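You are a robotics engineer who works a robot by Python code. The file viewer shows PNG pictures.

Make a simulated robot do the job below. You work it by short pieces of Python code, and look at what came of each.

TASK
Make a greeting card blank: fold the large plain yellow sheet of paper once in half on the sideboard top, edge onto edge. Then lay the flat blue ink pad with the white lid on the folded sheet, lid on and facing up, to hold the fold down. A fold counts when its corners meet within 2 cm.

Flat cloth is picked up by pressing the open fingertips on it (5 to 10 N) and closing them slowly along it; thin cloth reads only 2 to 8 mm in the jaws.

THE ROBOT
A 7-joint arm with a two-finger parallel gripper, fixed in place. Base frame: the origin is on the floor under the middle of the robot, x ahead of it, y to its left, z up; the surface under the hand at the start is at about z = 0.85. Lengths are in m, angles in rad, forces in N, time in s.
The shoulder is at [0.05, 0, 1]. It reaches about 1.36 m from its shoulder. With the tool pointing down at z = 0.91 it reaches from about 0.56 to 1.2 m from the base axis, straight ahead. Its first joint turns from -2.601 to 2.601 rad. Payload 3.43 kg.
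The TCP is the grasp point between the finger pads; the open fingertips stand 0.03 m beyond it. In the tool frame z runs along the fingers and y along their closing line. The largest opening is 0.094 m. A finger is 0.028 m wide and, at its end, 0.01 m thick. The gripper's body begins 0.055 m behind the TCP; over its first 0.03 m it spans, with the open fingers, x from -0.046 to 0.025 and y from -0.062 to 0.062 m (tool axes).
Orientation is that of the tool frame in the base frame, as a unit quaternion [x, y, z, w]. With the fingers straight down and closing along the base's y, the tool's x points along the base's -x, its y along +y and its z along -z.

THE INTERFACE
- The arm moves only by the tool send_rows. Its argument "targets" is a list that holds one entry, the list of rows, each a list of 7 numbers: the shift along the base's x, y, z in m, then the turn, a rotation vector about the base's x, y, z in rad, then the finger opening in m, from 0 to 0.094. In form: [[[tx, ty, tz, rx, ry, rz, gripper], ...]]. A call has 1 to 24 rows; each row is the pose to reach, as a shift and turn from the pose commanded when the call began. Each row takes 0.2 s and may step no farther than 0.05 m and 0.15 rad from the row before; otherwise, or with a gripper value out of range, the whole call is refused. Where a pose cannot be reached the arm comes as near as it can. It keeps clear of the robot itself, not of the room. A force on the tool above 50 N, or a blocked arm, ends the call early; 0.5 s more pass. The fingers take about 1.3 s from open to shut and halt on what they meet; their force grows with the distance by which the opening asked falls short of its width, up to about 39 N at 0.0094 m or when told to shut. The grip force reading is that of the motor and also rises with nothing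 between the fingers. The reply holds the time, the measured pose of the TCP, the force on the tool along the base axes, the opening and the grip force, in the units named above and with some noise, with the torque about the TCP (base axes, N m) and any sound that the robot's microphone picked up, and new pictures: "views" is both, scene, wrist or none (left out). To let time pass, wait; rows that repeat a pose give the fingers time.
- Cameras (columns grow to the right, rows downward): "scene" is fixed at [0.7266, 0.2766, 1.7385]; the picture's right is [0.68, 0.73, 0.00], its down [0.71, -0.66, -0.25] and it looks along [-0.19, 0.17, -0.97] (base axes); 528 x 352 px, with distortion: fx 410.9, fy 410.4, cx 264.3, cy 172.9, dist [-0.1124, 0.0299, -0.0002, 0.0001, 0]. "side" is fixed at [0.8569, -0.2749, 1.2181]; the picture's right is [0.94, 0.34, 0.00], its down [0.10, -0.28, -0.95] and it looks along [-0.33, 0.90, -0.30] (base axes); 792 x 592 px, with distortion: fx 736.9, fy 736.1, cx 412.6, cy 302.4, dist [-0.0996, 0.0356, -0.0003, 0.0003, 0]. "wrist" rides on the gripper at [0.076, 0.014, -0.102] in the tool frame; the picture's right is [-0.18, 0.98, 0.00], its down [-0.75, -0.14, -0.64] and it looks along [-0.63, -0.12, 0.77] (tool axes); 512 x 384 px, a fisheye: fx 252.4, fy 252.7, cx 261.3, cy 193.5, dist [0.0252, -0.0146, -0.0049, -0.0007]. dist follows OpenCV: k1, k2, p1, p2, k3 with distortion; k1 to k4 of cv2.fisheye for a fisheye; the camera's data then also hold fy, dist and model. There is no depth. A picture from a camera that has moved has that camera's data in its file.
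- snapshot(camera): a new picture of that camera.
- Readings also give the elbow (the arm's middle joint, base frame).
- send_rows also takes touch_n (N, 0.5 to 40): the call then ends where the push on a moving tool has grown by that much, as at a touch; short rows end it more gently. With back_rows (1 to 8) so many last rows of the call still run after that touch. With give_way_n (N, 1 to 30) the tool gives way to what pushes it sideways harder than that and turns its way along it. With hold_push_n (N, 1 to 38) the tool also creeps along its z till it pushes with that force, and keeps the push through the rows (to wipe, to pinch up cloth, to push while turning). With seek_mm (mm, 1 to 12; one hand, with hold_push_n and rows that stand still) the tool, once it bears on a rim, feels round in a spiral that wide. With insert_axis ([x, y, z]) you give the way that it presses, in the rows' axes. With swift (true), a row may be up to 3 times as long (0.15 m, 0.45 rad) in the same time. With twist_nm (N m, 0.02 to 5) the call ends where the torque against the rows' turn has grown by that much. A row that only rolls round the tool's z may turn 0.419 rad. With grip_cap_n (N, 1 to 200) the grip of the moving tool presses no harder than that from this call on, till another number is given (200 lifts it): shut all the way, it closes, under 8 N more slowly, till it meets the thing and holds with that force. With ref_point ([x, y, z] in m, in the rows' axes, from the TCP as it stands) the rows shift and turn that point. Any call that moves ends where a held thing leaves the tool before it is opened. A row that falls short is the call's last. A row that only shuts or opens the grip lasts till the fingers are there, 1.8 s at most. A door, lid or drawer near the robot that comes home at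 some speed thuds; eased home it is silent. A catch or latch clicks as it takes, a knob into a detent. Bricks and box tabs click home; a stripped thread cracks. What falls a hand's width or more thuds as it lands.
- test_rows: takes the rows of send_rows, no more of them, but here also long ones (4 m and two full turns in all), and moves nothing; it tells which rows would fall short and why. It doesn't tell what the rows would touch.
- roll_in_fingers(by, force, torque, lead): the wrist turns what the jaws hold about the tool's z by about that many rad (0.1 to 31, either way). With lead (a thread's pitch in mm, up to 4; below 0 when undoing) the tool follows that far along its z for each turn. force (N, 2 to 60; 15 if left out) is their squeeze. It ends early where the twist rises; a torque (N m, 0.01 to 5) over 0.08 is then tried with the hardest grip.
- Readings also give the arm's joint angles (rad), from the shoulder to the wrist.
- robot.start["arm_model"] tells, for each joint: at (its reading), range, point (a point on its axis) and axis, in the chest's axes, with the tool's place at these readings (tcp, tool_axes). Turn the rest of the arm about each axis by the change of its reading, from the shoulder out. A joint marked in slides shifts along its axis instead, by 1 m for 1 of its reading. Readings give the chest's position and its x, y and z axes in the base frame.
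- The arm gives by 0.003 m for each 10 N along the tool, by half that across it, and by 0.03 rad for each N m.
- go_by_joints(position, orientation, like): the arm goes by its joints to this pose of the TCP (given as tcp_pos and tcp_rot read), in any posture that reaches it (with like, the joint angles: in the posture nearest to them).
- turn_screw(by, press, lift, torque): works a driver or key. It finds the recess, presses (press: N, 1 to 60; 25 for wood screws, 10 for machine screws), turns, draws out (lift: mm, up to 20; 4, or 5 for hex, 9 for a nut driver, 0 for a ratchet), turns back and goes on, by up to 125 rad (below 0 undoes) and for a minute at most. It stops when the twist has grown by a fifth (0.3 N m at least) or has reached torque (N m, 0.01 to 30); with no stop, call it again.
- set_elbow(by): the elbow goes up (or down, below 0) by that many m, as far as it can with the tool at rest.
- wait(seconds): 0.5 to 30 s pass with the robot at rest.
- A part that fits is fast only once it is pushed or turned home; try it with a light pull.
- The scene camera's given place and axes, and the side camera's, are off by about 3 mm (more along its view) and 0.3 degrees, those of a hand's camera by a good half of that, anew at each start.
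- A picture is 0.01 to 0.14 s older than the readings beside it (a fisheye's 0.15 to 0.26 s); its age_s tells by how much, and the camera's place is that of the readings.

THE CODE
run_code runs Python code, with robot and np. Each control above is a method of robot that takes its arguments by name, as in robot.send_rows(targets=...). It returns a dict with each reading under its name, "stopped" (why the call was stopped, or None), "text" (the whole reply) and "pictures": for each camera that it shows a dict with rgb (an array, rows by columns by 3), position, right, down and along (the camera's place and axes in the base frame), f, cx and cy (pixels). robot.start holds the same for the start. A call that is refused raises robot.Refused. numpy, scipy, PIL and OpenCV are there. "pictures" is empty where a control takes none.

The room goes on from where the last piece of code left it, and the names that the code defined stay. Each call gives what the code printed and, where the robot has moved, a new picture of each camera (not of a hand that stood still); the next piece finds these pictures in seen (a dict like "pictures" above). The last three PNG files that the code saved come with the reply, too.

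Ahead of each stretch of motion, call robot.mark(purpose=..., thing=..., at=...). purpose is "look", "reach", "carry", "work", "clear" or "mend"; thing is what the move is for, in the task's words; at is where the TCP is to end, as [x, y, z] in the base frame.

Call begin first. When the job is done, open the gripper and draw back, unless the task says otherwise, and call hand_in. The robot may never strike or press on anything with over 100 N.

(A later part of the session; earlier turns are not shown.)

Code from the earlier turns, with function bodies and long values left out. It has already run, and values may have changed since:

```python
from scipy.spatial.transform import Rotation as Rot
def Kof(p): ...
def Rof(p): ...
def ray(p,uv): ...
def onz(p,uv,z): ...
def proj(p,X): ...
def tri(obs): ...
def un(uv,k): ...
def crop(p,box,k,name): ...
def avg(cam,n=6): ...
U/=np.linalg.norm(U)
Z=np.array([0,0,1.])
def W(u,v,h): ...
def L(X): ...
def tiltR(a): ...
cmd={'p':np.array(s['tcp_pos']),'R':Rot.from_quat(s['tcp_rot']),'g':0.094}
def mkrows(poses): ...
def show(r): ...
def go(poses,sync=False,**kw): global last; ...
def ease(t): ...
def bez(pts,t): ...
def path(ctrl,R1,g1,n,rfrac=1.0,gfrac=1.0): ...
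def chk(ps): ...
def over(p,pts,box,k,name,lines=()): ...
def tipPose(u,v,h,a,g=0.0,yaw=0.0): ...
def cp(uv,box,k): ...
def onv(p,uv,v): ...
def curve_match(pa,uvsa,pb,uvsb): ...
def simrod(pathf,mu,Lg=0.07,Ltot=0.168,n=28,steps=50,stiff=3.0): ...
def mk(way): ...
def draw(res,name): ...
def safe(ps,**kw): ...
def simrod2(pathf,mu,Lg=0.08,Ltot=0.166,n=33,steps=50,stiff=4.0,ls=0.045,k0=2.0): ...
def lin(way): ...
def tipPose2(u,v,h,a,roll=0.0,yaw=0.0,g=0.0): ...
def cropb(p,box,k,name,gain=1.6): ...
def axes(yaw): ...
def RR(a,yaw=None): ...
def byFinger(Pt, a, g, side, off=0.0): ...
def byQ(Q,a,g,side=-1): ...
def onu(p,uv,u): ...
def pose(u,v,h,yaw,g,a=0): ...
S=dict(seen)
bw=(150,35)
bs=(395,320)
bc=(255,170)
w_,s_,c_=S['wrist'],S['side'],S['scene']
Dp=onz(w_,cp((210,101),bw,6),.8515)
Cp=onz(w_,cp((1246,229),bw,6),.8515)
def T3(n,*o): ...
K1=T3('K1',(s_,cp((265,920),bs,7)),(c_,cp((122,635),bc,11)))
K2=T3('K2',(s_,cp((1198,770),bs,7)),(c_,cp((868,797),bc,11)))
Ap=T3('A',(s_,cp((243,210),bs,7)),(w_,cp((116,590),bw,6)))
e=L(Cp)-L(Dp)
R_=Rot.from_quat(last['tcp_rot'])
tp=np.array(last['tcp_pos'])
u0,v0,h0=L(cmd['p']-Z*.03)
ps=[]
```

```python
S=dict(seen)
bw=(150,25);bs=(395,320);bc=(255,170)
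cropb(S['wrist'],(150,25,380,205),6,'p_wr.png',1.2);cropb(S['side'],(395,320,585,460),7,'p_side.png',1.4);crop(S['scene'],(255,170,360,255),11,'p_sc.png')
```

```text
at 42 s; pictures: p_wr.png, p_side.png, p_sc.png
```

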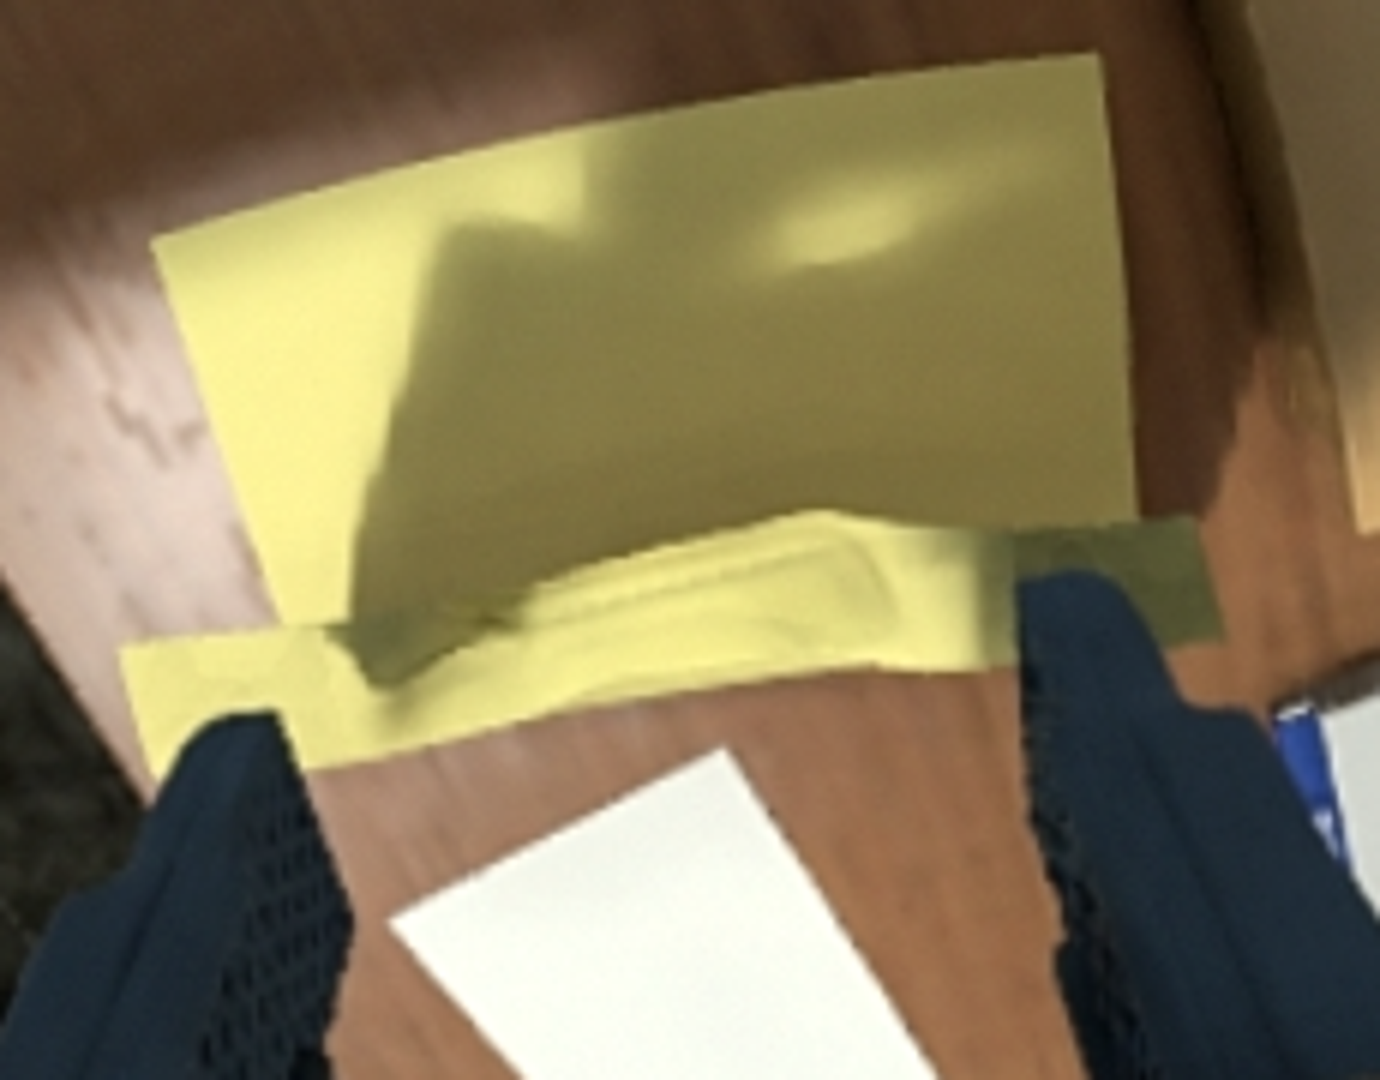

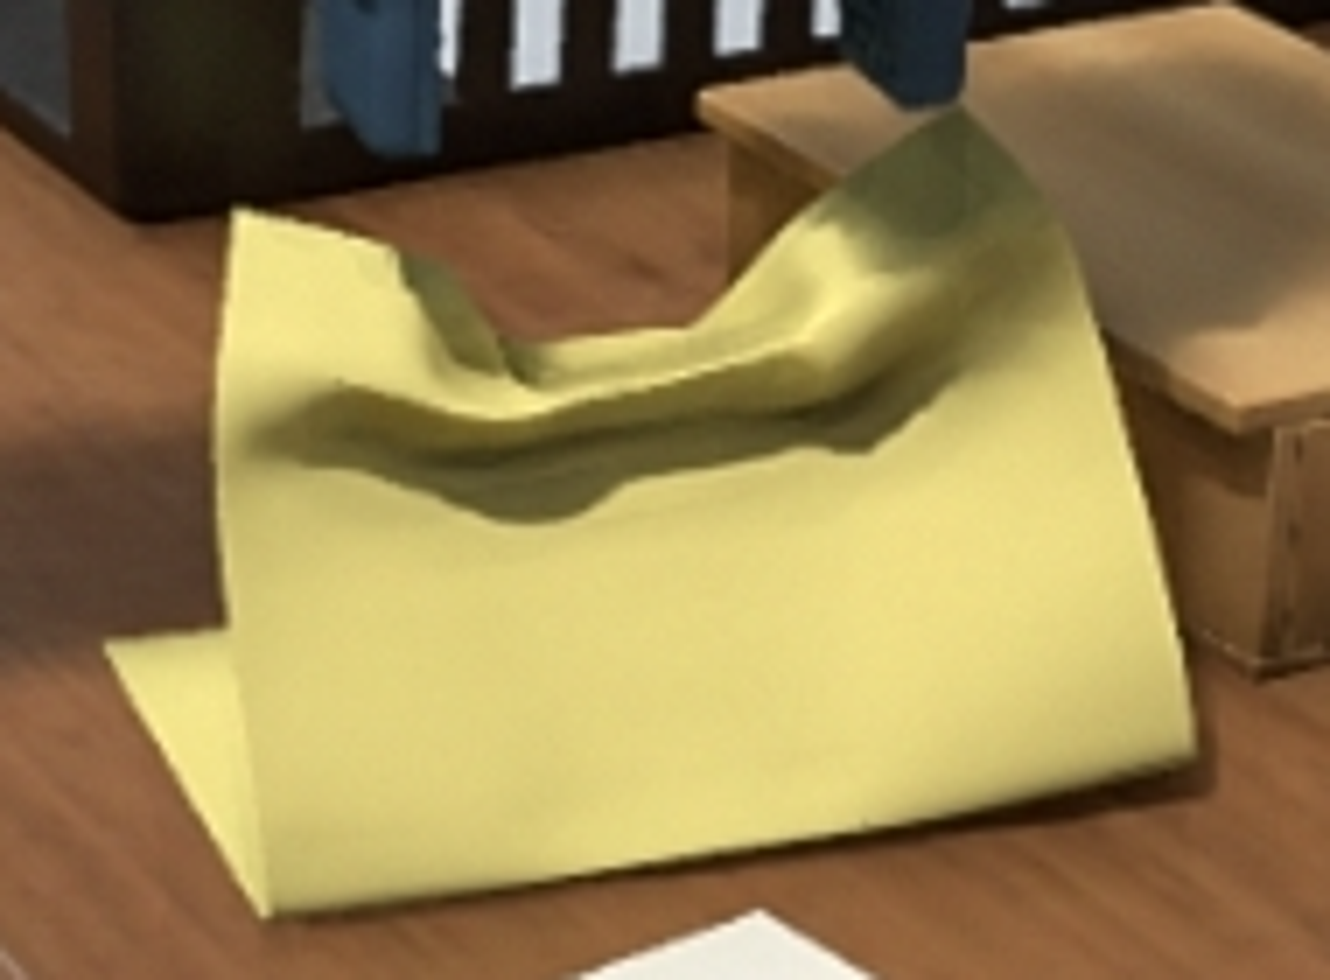

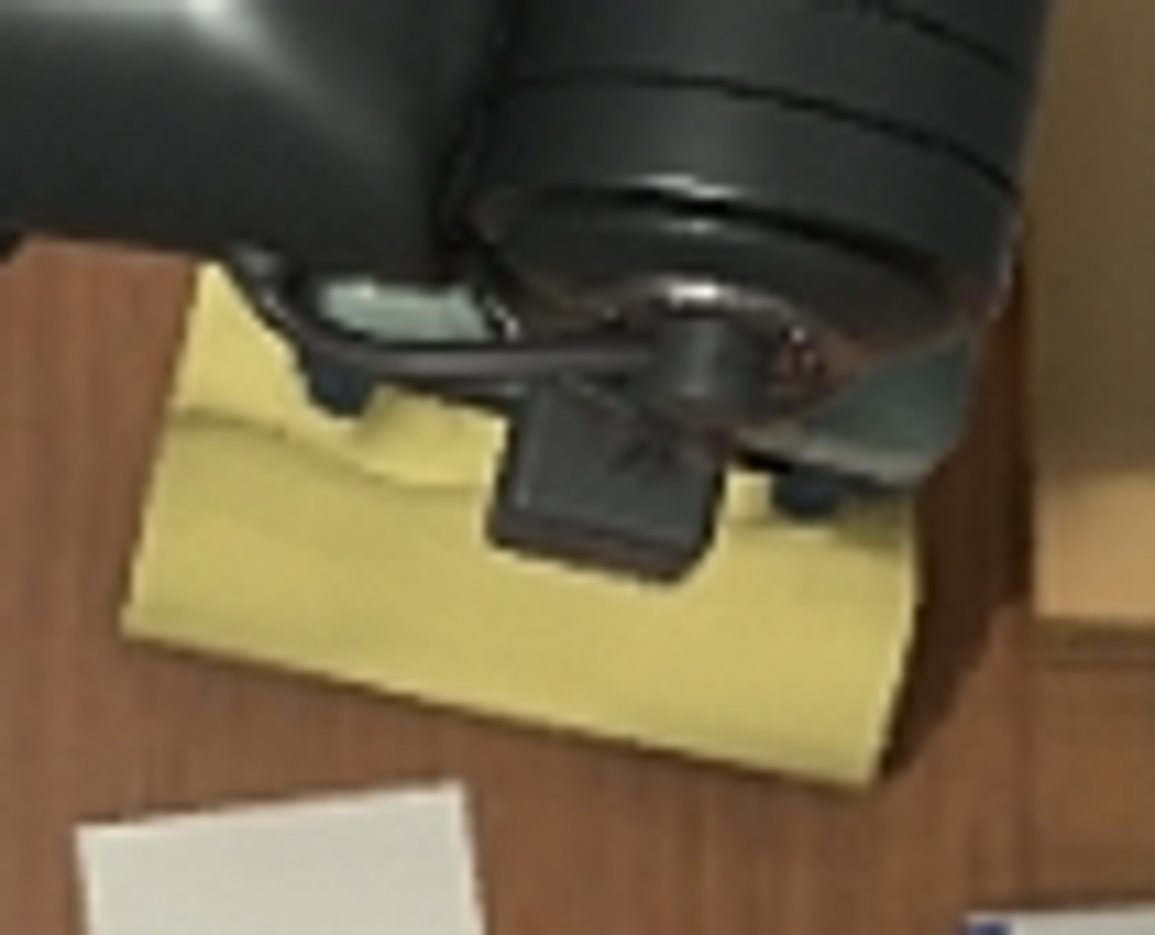

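```python
w_,s_,c_=S['wrist'],S['side'],S['scene']
cmd['p']=np.array(last['tcp_pos'])
Dp=onz(w_,cp((150,241),bw,6),.8515);Cp=onz(w_,cp((1100,52),bw,6),.8515);print('D',L(Dp),'C',L(Cp))
Ap=T3('A',(s_,cp((233,206),bs,7)),(w_,cp((117,647),bw,6)))
Bp=T3('B',(s_,cp((958,103),bs,7)),(w_,cp((1197,515),bw,6)))
k1=T3('kink1',(s_,cp((392,245),bs,7)),(w_,cp((330,622),bw,6)))
k2=T3('kink2',(s_,cp((805,207),bs,7)),(w_,cp((960,528),bw,6)))
nL=T3('nL',(s_,cp((520,345),bs,7)),(w_,cp((500,593),bw,6)))
nR=T3('nR',(s_,cp((692,327),bs,7)),(w_,cp((820,508),bw,6)))
Us,Vs=axes(-8.3);Km=(K1+K2)/2;Km[2]=.85
for n,X in dict(D=Dp,C=Cp,A=Ap,B=Bp,k1=k1,k2=k2,nL=nL,nR=nR,tip=cmd['p']-Z*.03).items():
    d=X-Km;print(n,np.array([d@Us,d@Vs,d[2]]),'r',np.hypot(d@Us,d[2]-.004).round(4))
print(L(Km))
```

```text
D [0.1362 0.0124 0.0015] C [0.1559 0.1586 0.0015]
A [0.1716 0.0222 0.0888] [0.0014, 0.0014]
B [0.1916 0.137  0.0956] [0.0009, 0.0009]
kink1 [0.1804 0.0443 0.0823] [0.0017, 0.0017]
kink2 [0.1914 0.1123 0.0823] [0.0006, 0.0006]
nL [0.1902 0.0606 0.067 ] [0.0026, 0.0026]
nR [0.1906 0.0959 0.0646] [0.0027, 0.0027]
D [-0.0989 -0.0762  0.0015] r 0.0989
C [-0.1006  0.0714  0.0015] r 0.1006
A [-0.0654 -0.0614  0.0888] r 0.1071
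B [-0.0621  0.0552  0.0956] r 0.1107
k1 [-0.0598 -0.0383  0.0823] r 0.0985
k2 [-0.0587  0.0306  0.0823] r 0.0979
nL [-0.0524 -0.0207  0.067 ] r 0.0819
nR [-0.0572  0.0143  0.0646] r 0.0833
tip [-0.0487 -0.0019  0.1046] r 0.1118
[0.2451 0.0735 0.    ]
at 42 s; pictures: none, as the robot has not moved
```

```python
for x in[(1215,40),(1290,350)]: print('box foot',L(onz(w_,cp(x,bw,6),.85)))
YS=-8.3
def SP(x,y,h,g,dy=0.0):
    R=RR(0,YS-90+dy);return (Km+Us*x+Vs*y+Z*(h+.03),R,g)
pts=[(-0.050,0.102),(-0.055,0.094),(-0.060,0.086)]
for th in (47,41,35,29,23,17,12,8,6.5):
    t=np.radians(th);pts.append((-0.101*np.cos(t)+0.002,0.004+0.101*np.sin(t)))
ps=[SP(x,-0.004 if i else -0.003,h,0.072) for i,(x,h) in enumerate(pts)]
robot.mark(purpose='work',thing='large plain yellow sheet of paper',at=list(map(float,ps[-1][0])))
r=safe(ps)
```

```text
box foot [0.1579 0.1773 0.    ]
box foot [0.2109 0.1797 0.    ]
max step 0.010654098974447756 0.0
t 44.7 stop None tcp [0.6503, 0.4746, 0.898] tipL [0.1477 0.0819 0.018 ] F [-0.2, 0.8, 1.2] T [0.0, -0.01, 0.01] w 0.0716 gf 0.1 q [-0.67, 1.696, 0.136, 0.136, 0.0, -1.696, 1.648]
at 45 s; pictures: scene, wrist, side
```

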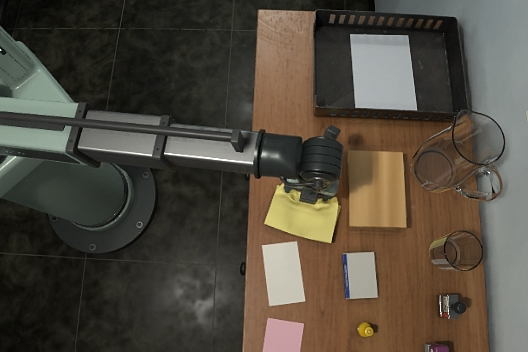

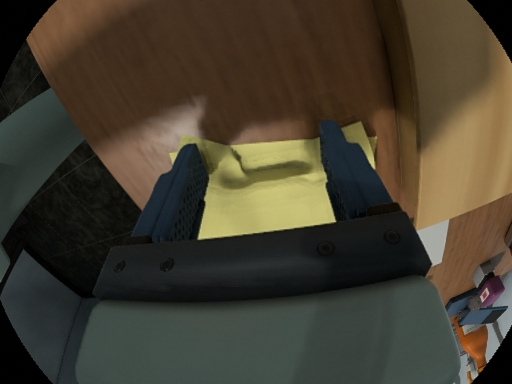

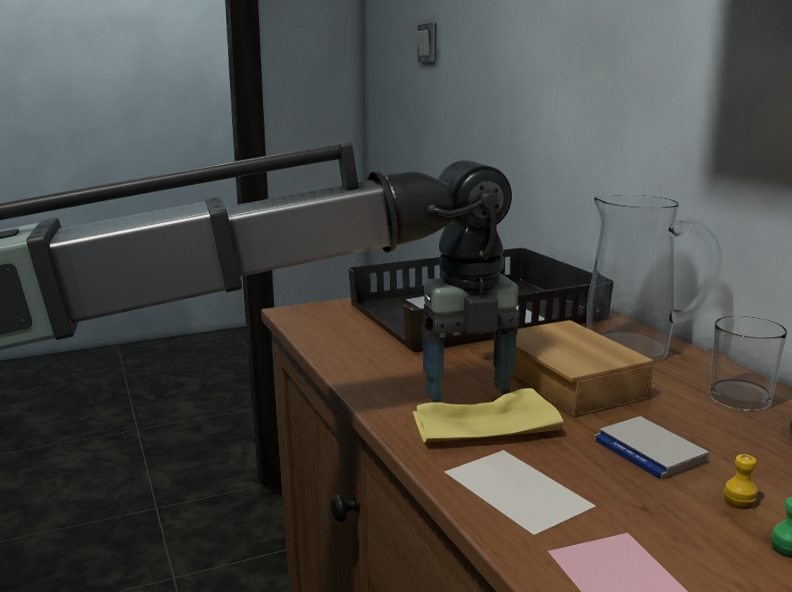

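```python
S=dict(seen)
bw=(110,60);bs=(395,350);bc=(255,160)
cropb(S['wrist'],(110,60,410,250),5,'p_wr.png',1.3);cropb(S['side'],(395,350,585,460),7,'p_side.png',1.4)
```

```text
at 45 s; pictures: p_wr.png, p_side.png
```

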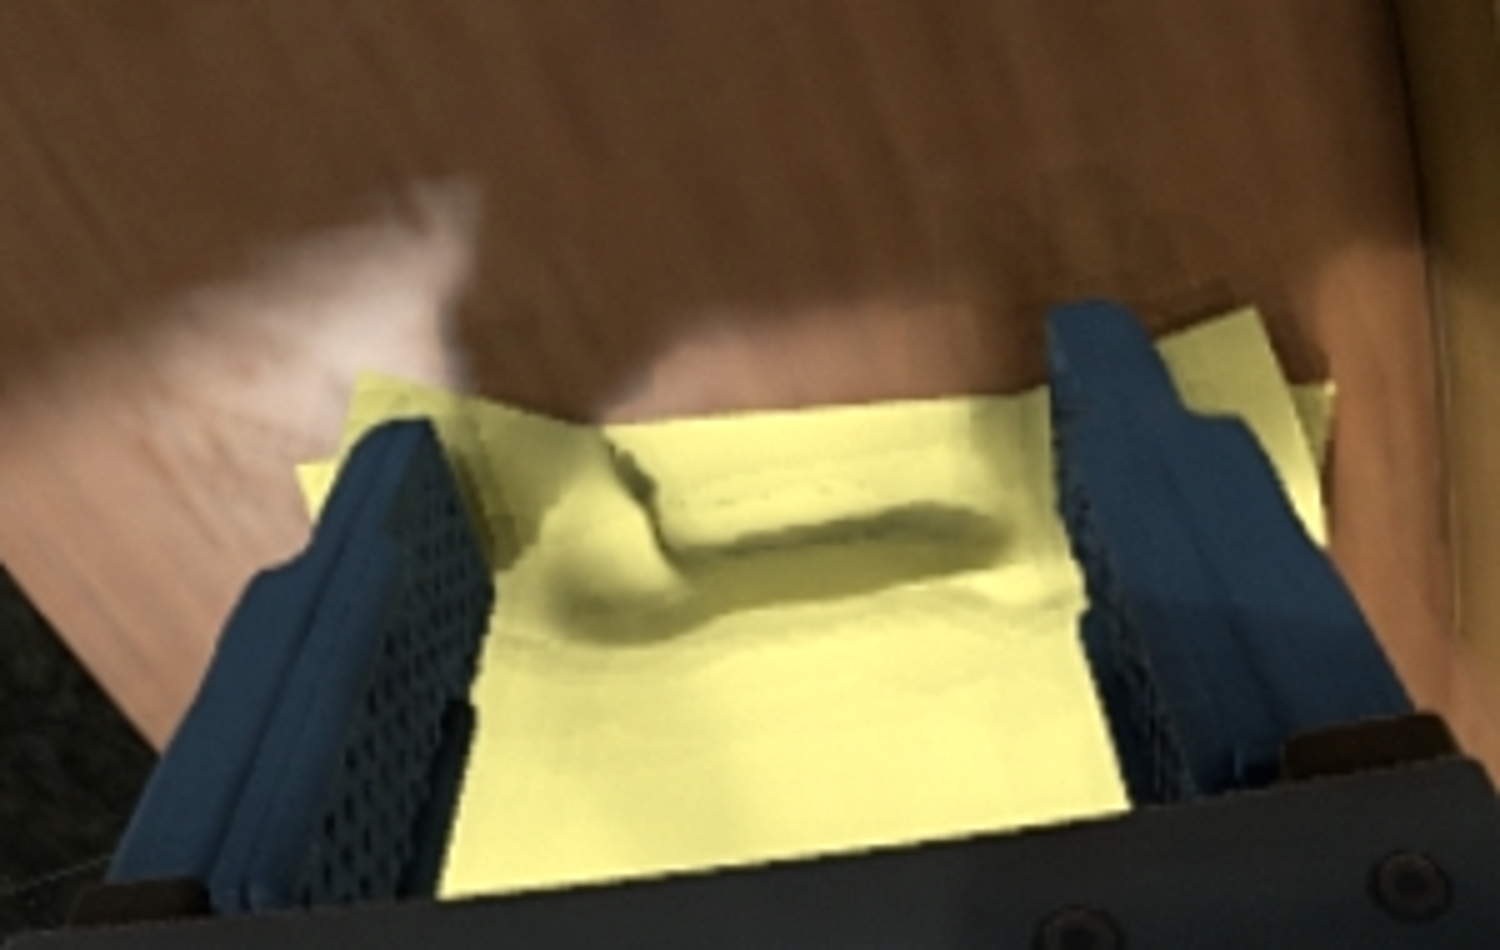

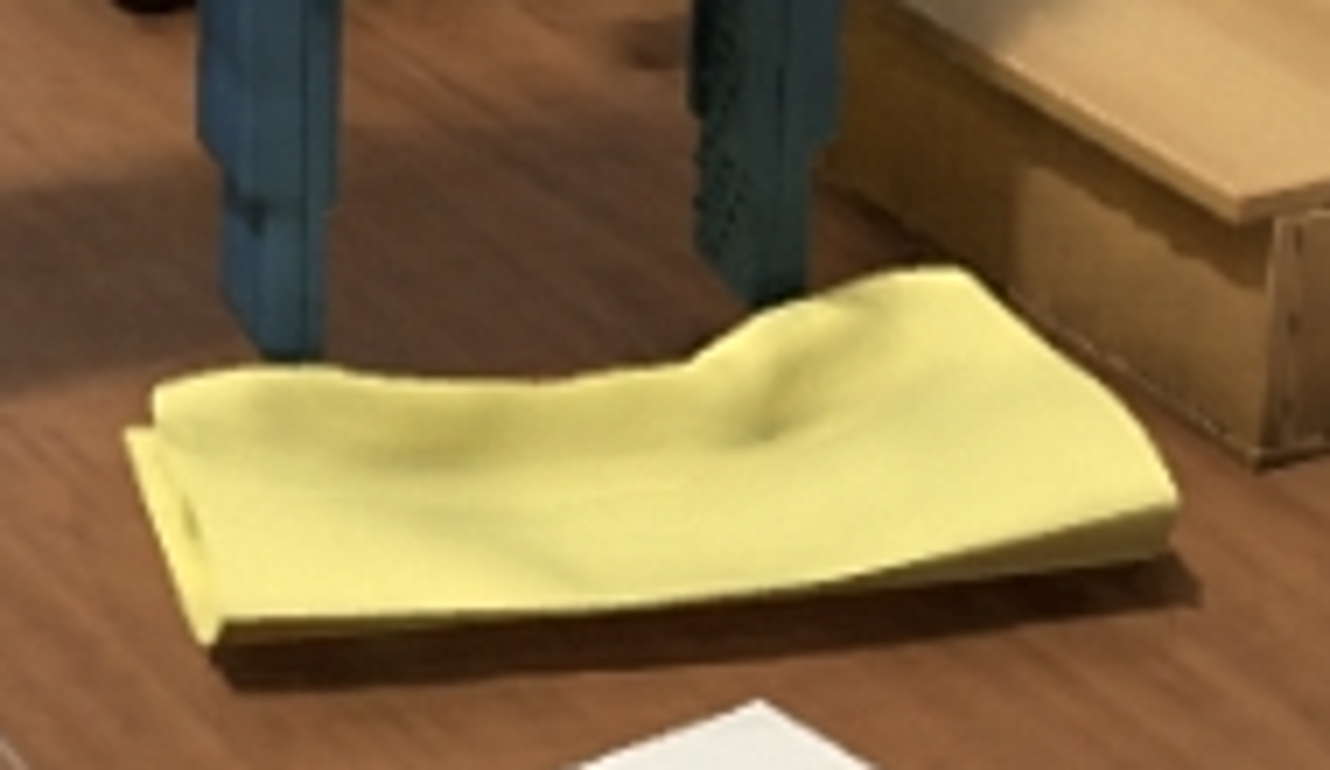

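```python
w_,s_,c_=S['wrist'],S['side'],S['scene']
def SL(X):
    d=np.array(X)-Km;return np.array([d@Us,d@Vs,d[2]])
Dp=onz(w_,cp((296,465),bw,5),.8515);Cp=onz(w_,cp((1335,381),bw,5),.8515);print('D',SL(Dp),'C',SL(Cp),np.linalg.norm(Dp-Cp))
for n,x in dict(A=(360,370),k1=(600,427),B=(1253,306),e2=(1160,345),k2=(1045,390),nL=(670,555),nR=(930,505)).items(): print(n,SL(onz(w_,cp(x,bw,5),.853)),SL(onz(w_,cp(x,bw,5),.86)))
print('tip',SL(np.array(last['tcp_pos'])-Z*.03))
for x in[(428,420),(497,580),(1048,315)]: print('finger',SL(onz(w_,cp(x,bw,5),.868)))
R_=Rot.from_quat(last['tcp_rot']);tp=np.array(last['tcp_pos']);lines=[]
for sg in(-1,1):
    c=[tp+R_.apply([x,sg*y,.03]) for x,y in[(-.014,.036),(.014,.036),(.014,.045),(-.014,.045)]]
    for q in c:q[2]=.853
    lines+=[(c[i],c[(i+1)%4]) for i in range(4)]
over(avg('wrist',5),[],(150,100,400,220),6,'p_wr.png',lines)
```

```text
D [-0.1007 -0.0707  0.0015] C [-0.0885  0.0741  0.0015] 0.14526339054690743
A [-0.1132 -0.0555  0.003 ] [-0.1161 -0.0524  0.01  ]
k1 [-0.0981 -0.0263  0.003 ] [-0.1017 -0.0246  0.01  ]
B [-0.102   0.0609  0.003 ] [-0.1054  0.0584  0.01  ]
e2 [-0.0979  0.0481  0.003 ] [-0.1015  0.0462  0.01  ]
k2 [-0.0934  0.0323  0.003 ] [-0.0972  0.0312  0.01  ]
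nL [-0.0762 -0.0217  0.003 ] [-0.0809 -0.0203  0.01  ]
nR [-0.078   0.0153  0.003 ] [-0.0826  0.015   0.01  ]
tip [-0.0975 -0.0057  0.018 ]
finger [-0.1111 -0.0429  0.018 ]
finger [-0.0867 -0.0417  0.018 ]
finger [-0.1113  0.0309  0.018 ]
at 45 s; pictures: p_wr.png
```

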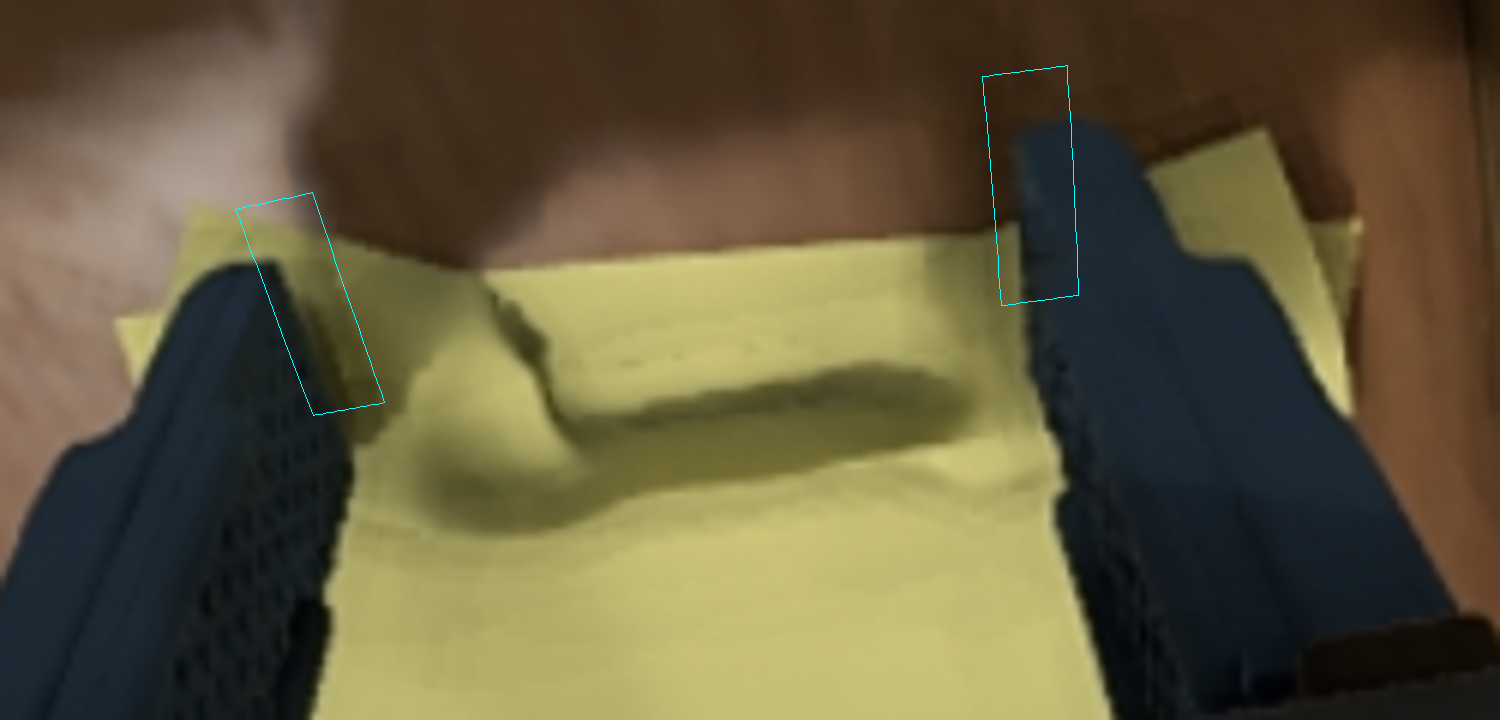

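```python
p0=cmd['p'].copy();Rc=cmd['R']
robot.mark(purpose='work',thing='large plain yellow sheet of paper',at=list(map(float,p0-Z*.013)))
r=go([(p0-Z*d,Rc,0.072) for d in (.005,.009,.012,.015,.018)],touch_n=5,sync=True)
if r['stopped']:
    p1=cmd['p'].copy()
    r=go([(p1,Rc,g) for g in [0.072]*3+list(np.linspace(0.072,0.094,7)[1:])+[0.094]],hold_push_n=12,sync=True);print(r['text'])
```

```text
t 46.4 stop stopped in row 5: the force on the tool changed by as much as was asked; the commanded pose now lies on the row's line, as far along as the tool got tcp [0.6503, 0.4754, 0.8823] tipL [0.1472 0.0824 0.0023] F [0.3, 0.2, 1.3] T [0.0, 0.04, 0.02] w 0.0715 gf 0.1 q [-0.67, 1.677, 0.134, 0.134, -0.002, -1.679, 1.649]
t 48.8 stop None tcp [0.6498, 0.4761, 0.8799] tipL [ 0.1464  0.0823 -0.0001] F [-0.9, -1.1, 13.8] T [-0.33, 0.35, 0.02] w 0.0941 gf 0.2 q [-0.67, 1.676, 0.136, 0.136, -0.002, -1.684, 1.651]
time_s: 48.8
tcp_pos: [0.6498, 0.4761, 0.8799]
tcp_rot: [0.471, 0.882, -0.005, -0.001]
contact_force: [-0.9, -1.1, 13.8]
mean force: [-0.22, -0.58, 10.48]
torque: [-0.33, 0.35, 0.02]
width: 0.0941
grip_force: 0.2
joint angles: [-0.67, 1.676, 0.136, 0.136, -0.002, -1.684, 1.651]
elbow: [0.5722, 0.4148, 1.0699]
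joints allow a turn about the tool's z of: [1.222, -4.538]
chest position: [-0.0013, 0.0003, 0.9989]
chest axes: [[1.0, 0.0, 0.0003], [0.0, 1.0, 0.0002], [-0.0003, -0.0002, 1.0]]
at 49 s; pictures: scene, wrist, side
```

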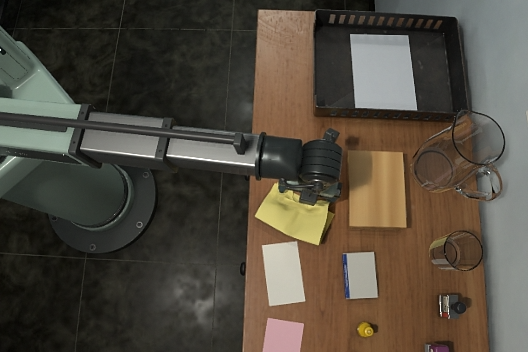

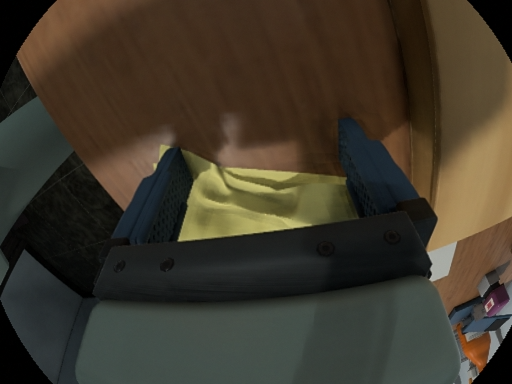

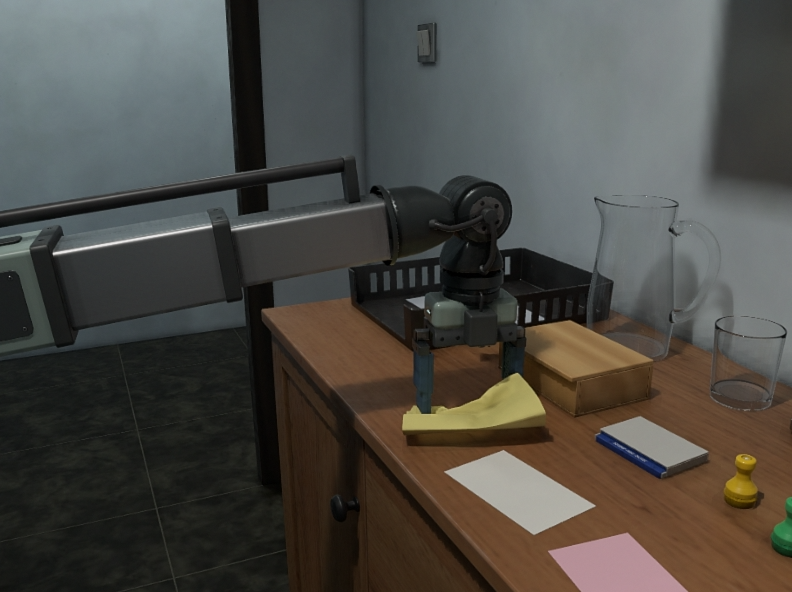

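```python
S=dict(seen)
cropb(S['wrist'],(110,60,410,250),5,'p_wr.png',1.3);cropb(S['side'],(395,350,585,460),7,'p_side.png',1.4)
```

```text
at 49 s; pictures: p_wr.png, p_side.png
```

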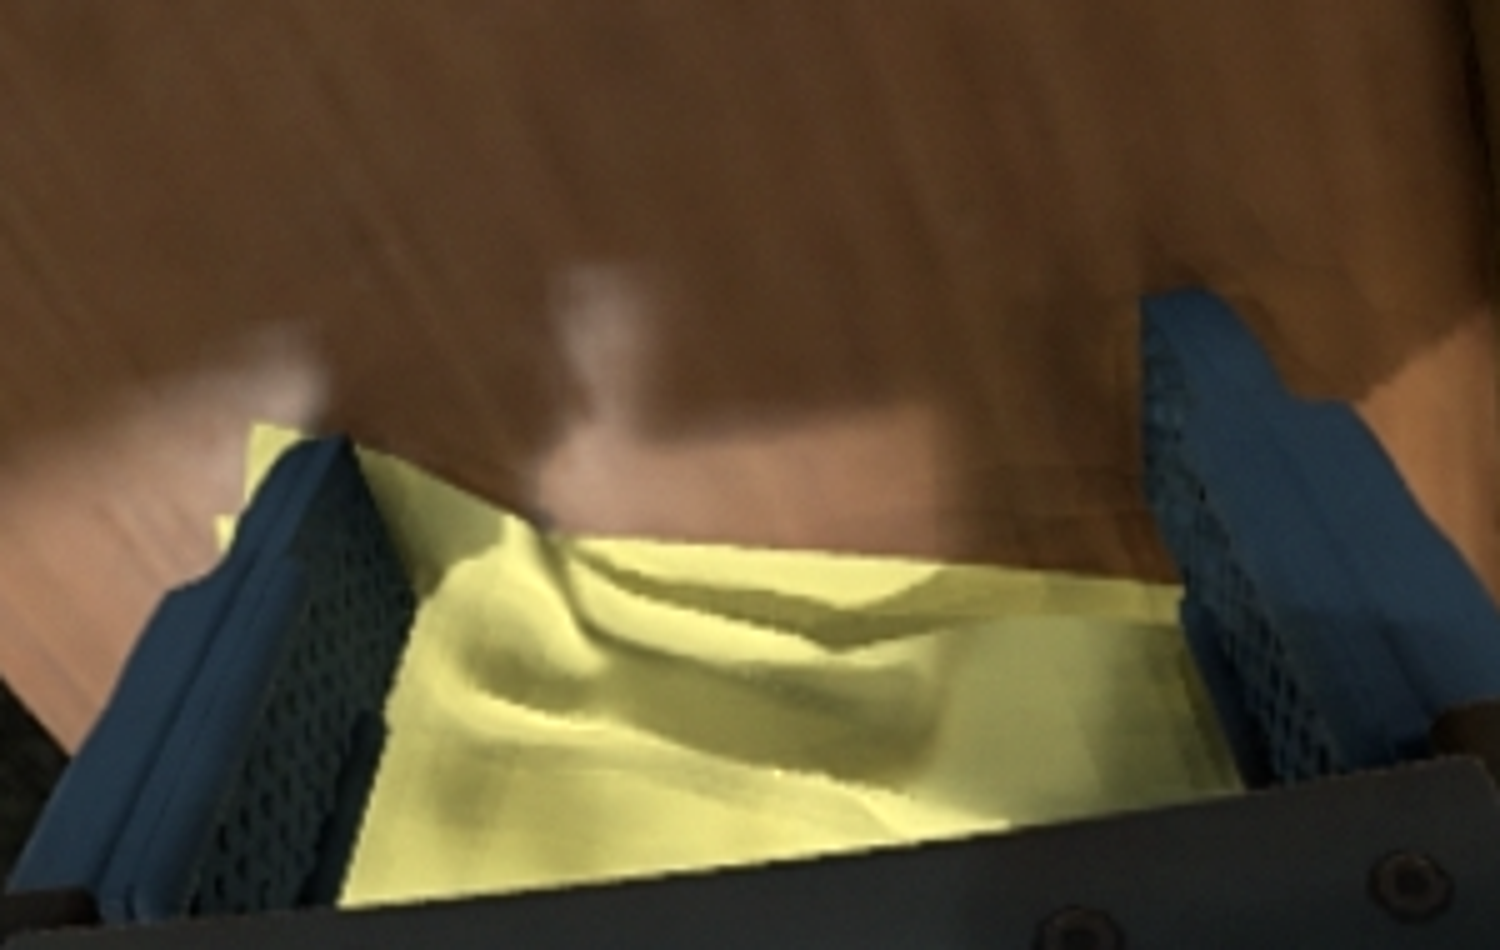

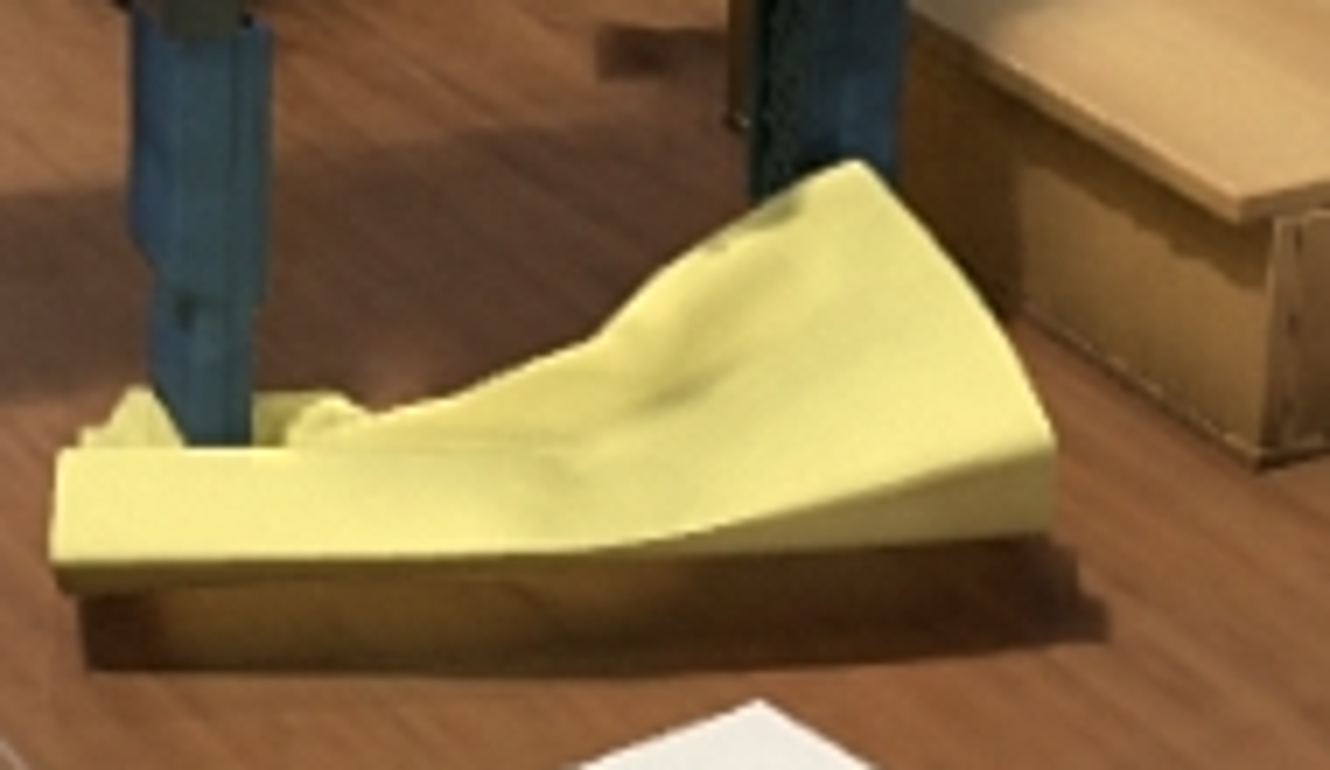

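```python
w_,s_,c_=S['wrist'],S['side'],S['scene']
cropb(c_,(240,165,350,255),11,'p_sc.png',1.0)
print('D',L(onz(w_,cp((216,516),bw,5),.8515)),'edge',L(onz(w_,cp((620,540),bw,5),.8515)),L(onz(w_,cp((1180,582),bw,5),.8515)),'A',L(onz(w_,cp((252,423),bw,5),.853)))
K1=T3('K1',(s_,cp((50,557),bs,7)),(c_,(254.5,216)))
K2=T3('K2',(s_,cp((1055,440),bs,7)),(c_,(319,244.5)))
```

```text
D [0.131  0.0113 0.0015] edge [0.1528 0.061  0.0015] [0.1819 0.1288 0.0015] A [0.1203 0.0248 0.003 ]
K1 [ 0.2163 -0.0253  0.0243] [0.0013, 0.0013]
K2 [0.2656 0.1124 0.0396] [0.0009, 0.0009]
at 49 s; pictures: p_sc.png
```

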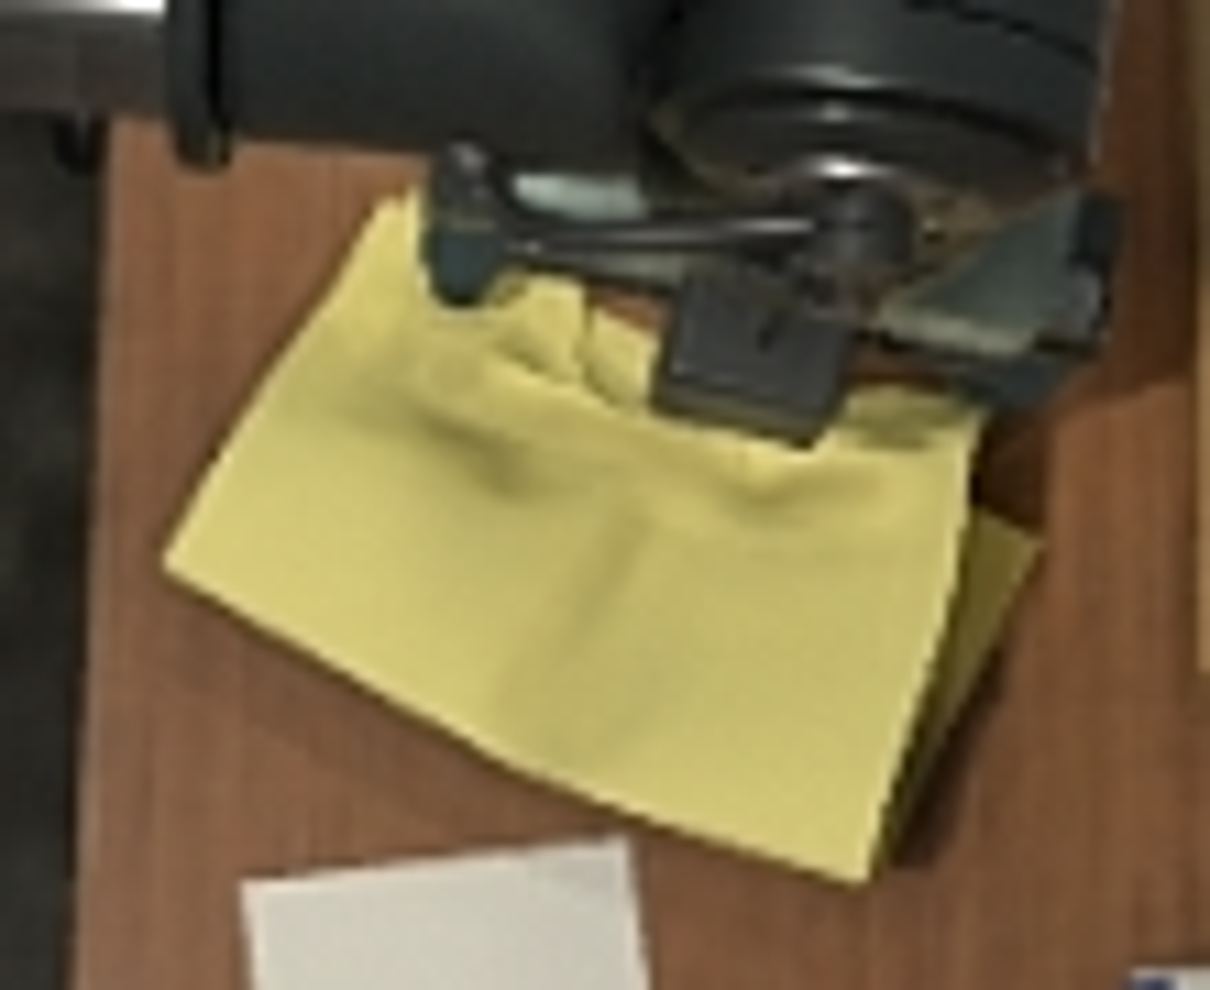

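```python
Rc=cmd['R'];pc=cmd['p'].copy()
piv=pc+Rc.apply([0,-0.051,0.03]);print('pivot',L(piv))
if L(piv)[1]>0.08: piv=pc+Rc.apply([0,0.051,0.03]);print(L(piv))
ps=[]
for i in range(1,7):
    t=ease(i/6);Rz=Rot.from_rotvec(Z*np.radians(18*t))
    ps.append((piv+Rz.apply(pc-piv)-U*0.015*t+Z*0.002*min(1,i/2),Rz*Rc,0.094))
robot.mark(purpose='mend',thing='large plain yellow sheet of paper',at=list(map(float,ps[-1][0])))
r=safe(ps,hold_push_n=4,sync=True)
if r and not r['stopped']:
    u0,v0,h0=L(cmd['p']-Z*.03);y0=YS-90+18
    ps=[]
    for th in (4,12,22,33,44,55):
        t=np.radians(th);ps.append(pose(u0+0.087*(1-np.cos(t)),v0-0.003*th/55,h0+0.087*np.sin(t),y0,0.094))
    ub=u0+0.087*(1-np.cos(np.radians(55)))
    for k,(du,h) in enumerate([(0.007,0.091),(0.014,0.106),(0.026,0.116),(0.042,0.12),(0.056,0.119),(0.064,0.116)]):
        t=ease(np.clip(k/5,0,1));ps.append(pose(ub+du,v0-0.003,h,y0-12*t,0.094 if k<2 else 0.094-0.016*(k-1)))
    robot.mark(purpose='reach',thing='large plain yellow sheet of paper',at=list(map(float,ps[-1][0])))
    r=safe(ps)
```

```text
pivot [ 0.139   0.0321 -0.0001]
max step 0.007466758552070362 0.07563093425308783
t 50.4 stop None tcp [0.63, 0.4979, 0.8792] tipL [ 0.117   0.0823 -0.0008] F [0.2, -1.0, 3.3] T [-0.19, 0.08, 0.09] w 0.094 gf 0.0 q [-0.71, 1.676, 0.134, 0.134, -0.003, -1.681, 1.382]
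max step 0.021694142033716578 0.06199409503083831
t 53.4 stop None tcp [0.6946, 0.4215, 0.9954] tipL [0.2169 0.0795 0.1154] F [0.1, -0.6, -1.2] T [0.0, 0.0, -0.03] w 0.0301 gf 0.1 q [-0.579, 1.819, 0.147, 0.147, -0.002, -1.815, 1.457]
at 53 s; pictures: scene, wrist, side
```

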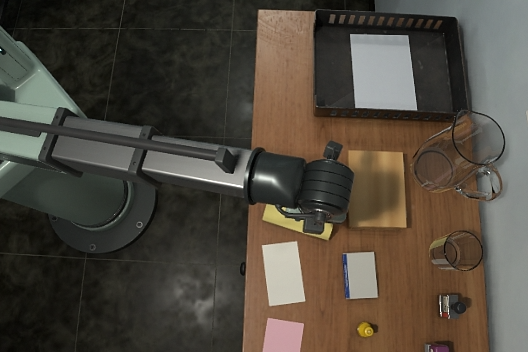

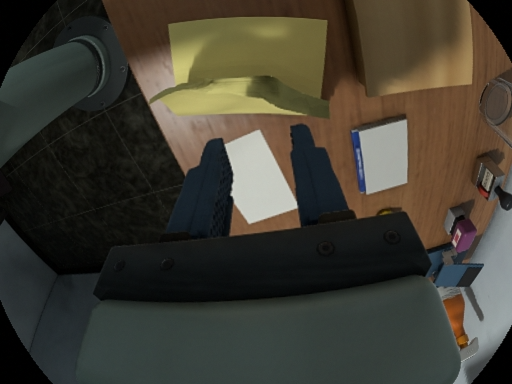

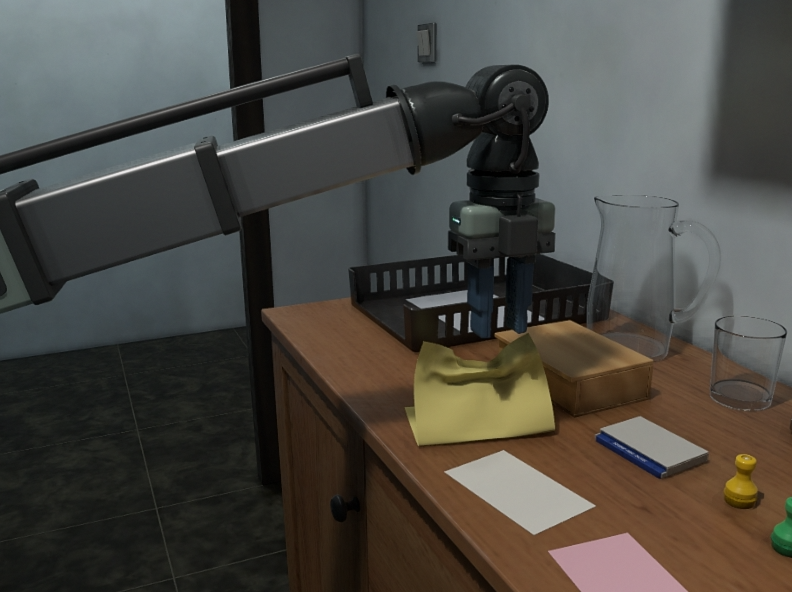

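```python
S=dict(seen)
bw=(150,0);bs=(385,310);bc=(250,160)
cropb(S['wrist'],(150,0,380,180),6,'p_wr.png',1.2);cropb(S['side'],(385,310,575,460),7,'p_side.png',1.4);crop(S['scene'],(250,160,360,250),11,'p_sc.png')
```

```text
at 53 s; pictures: p_wr.png, p_side.png, p_sc.png
```

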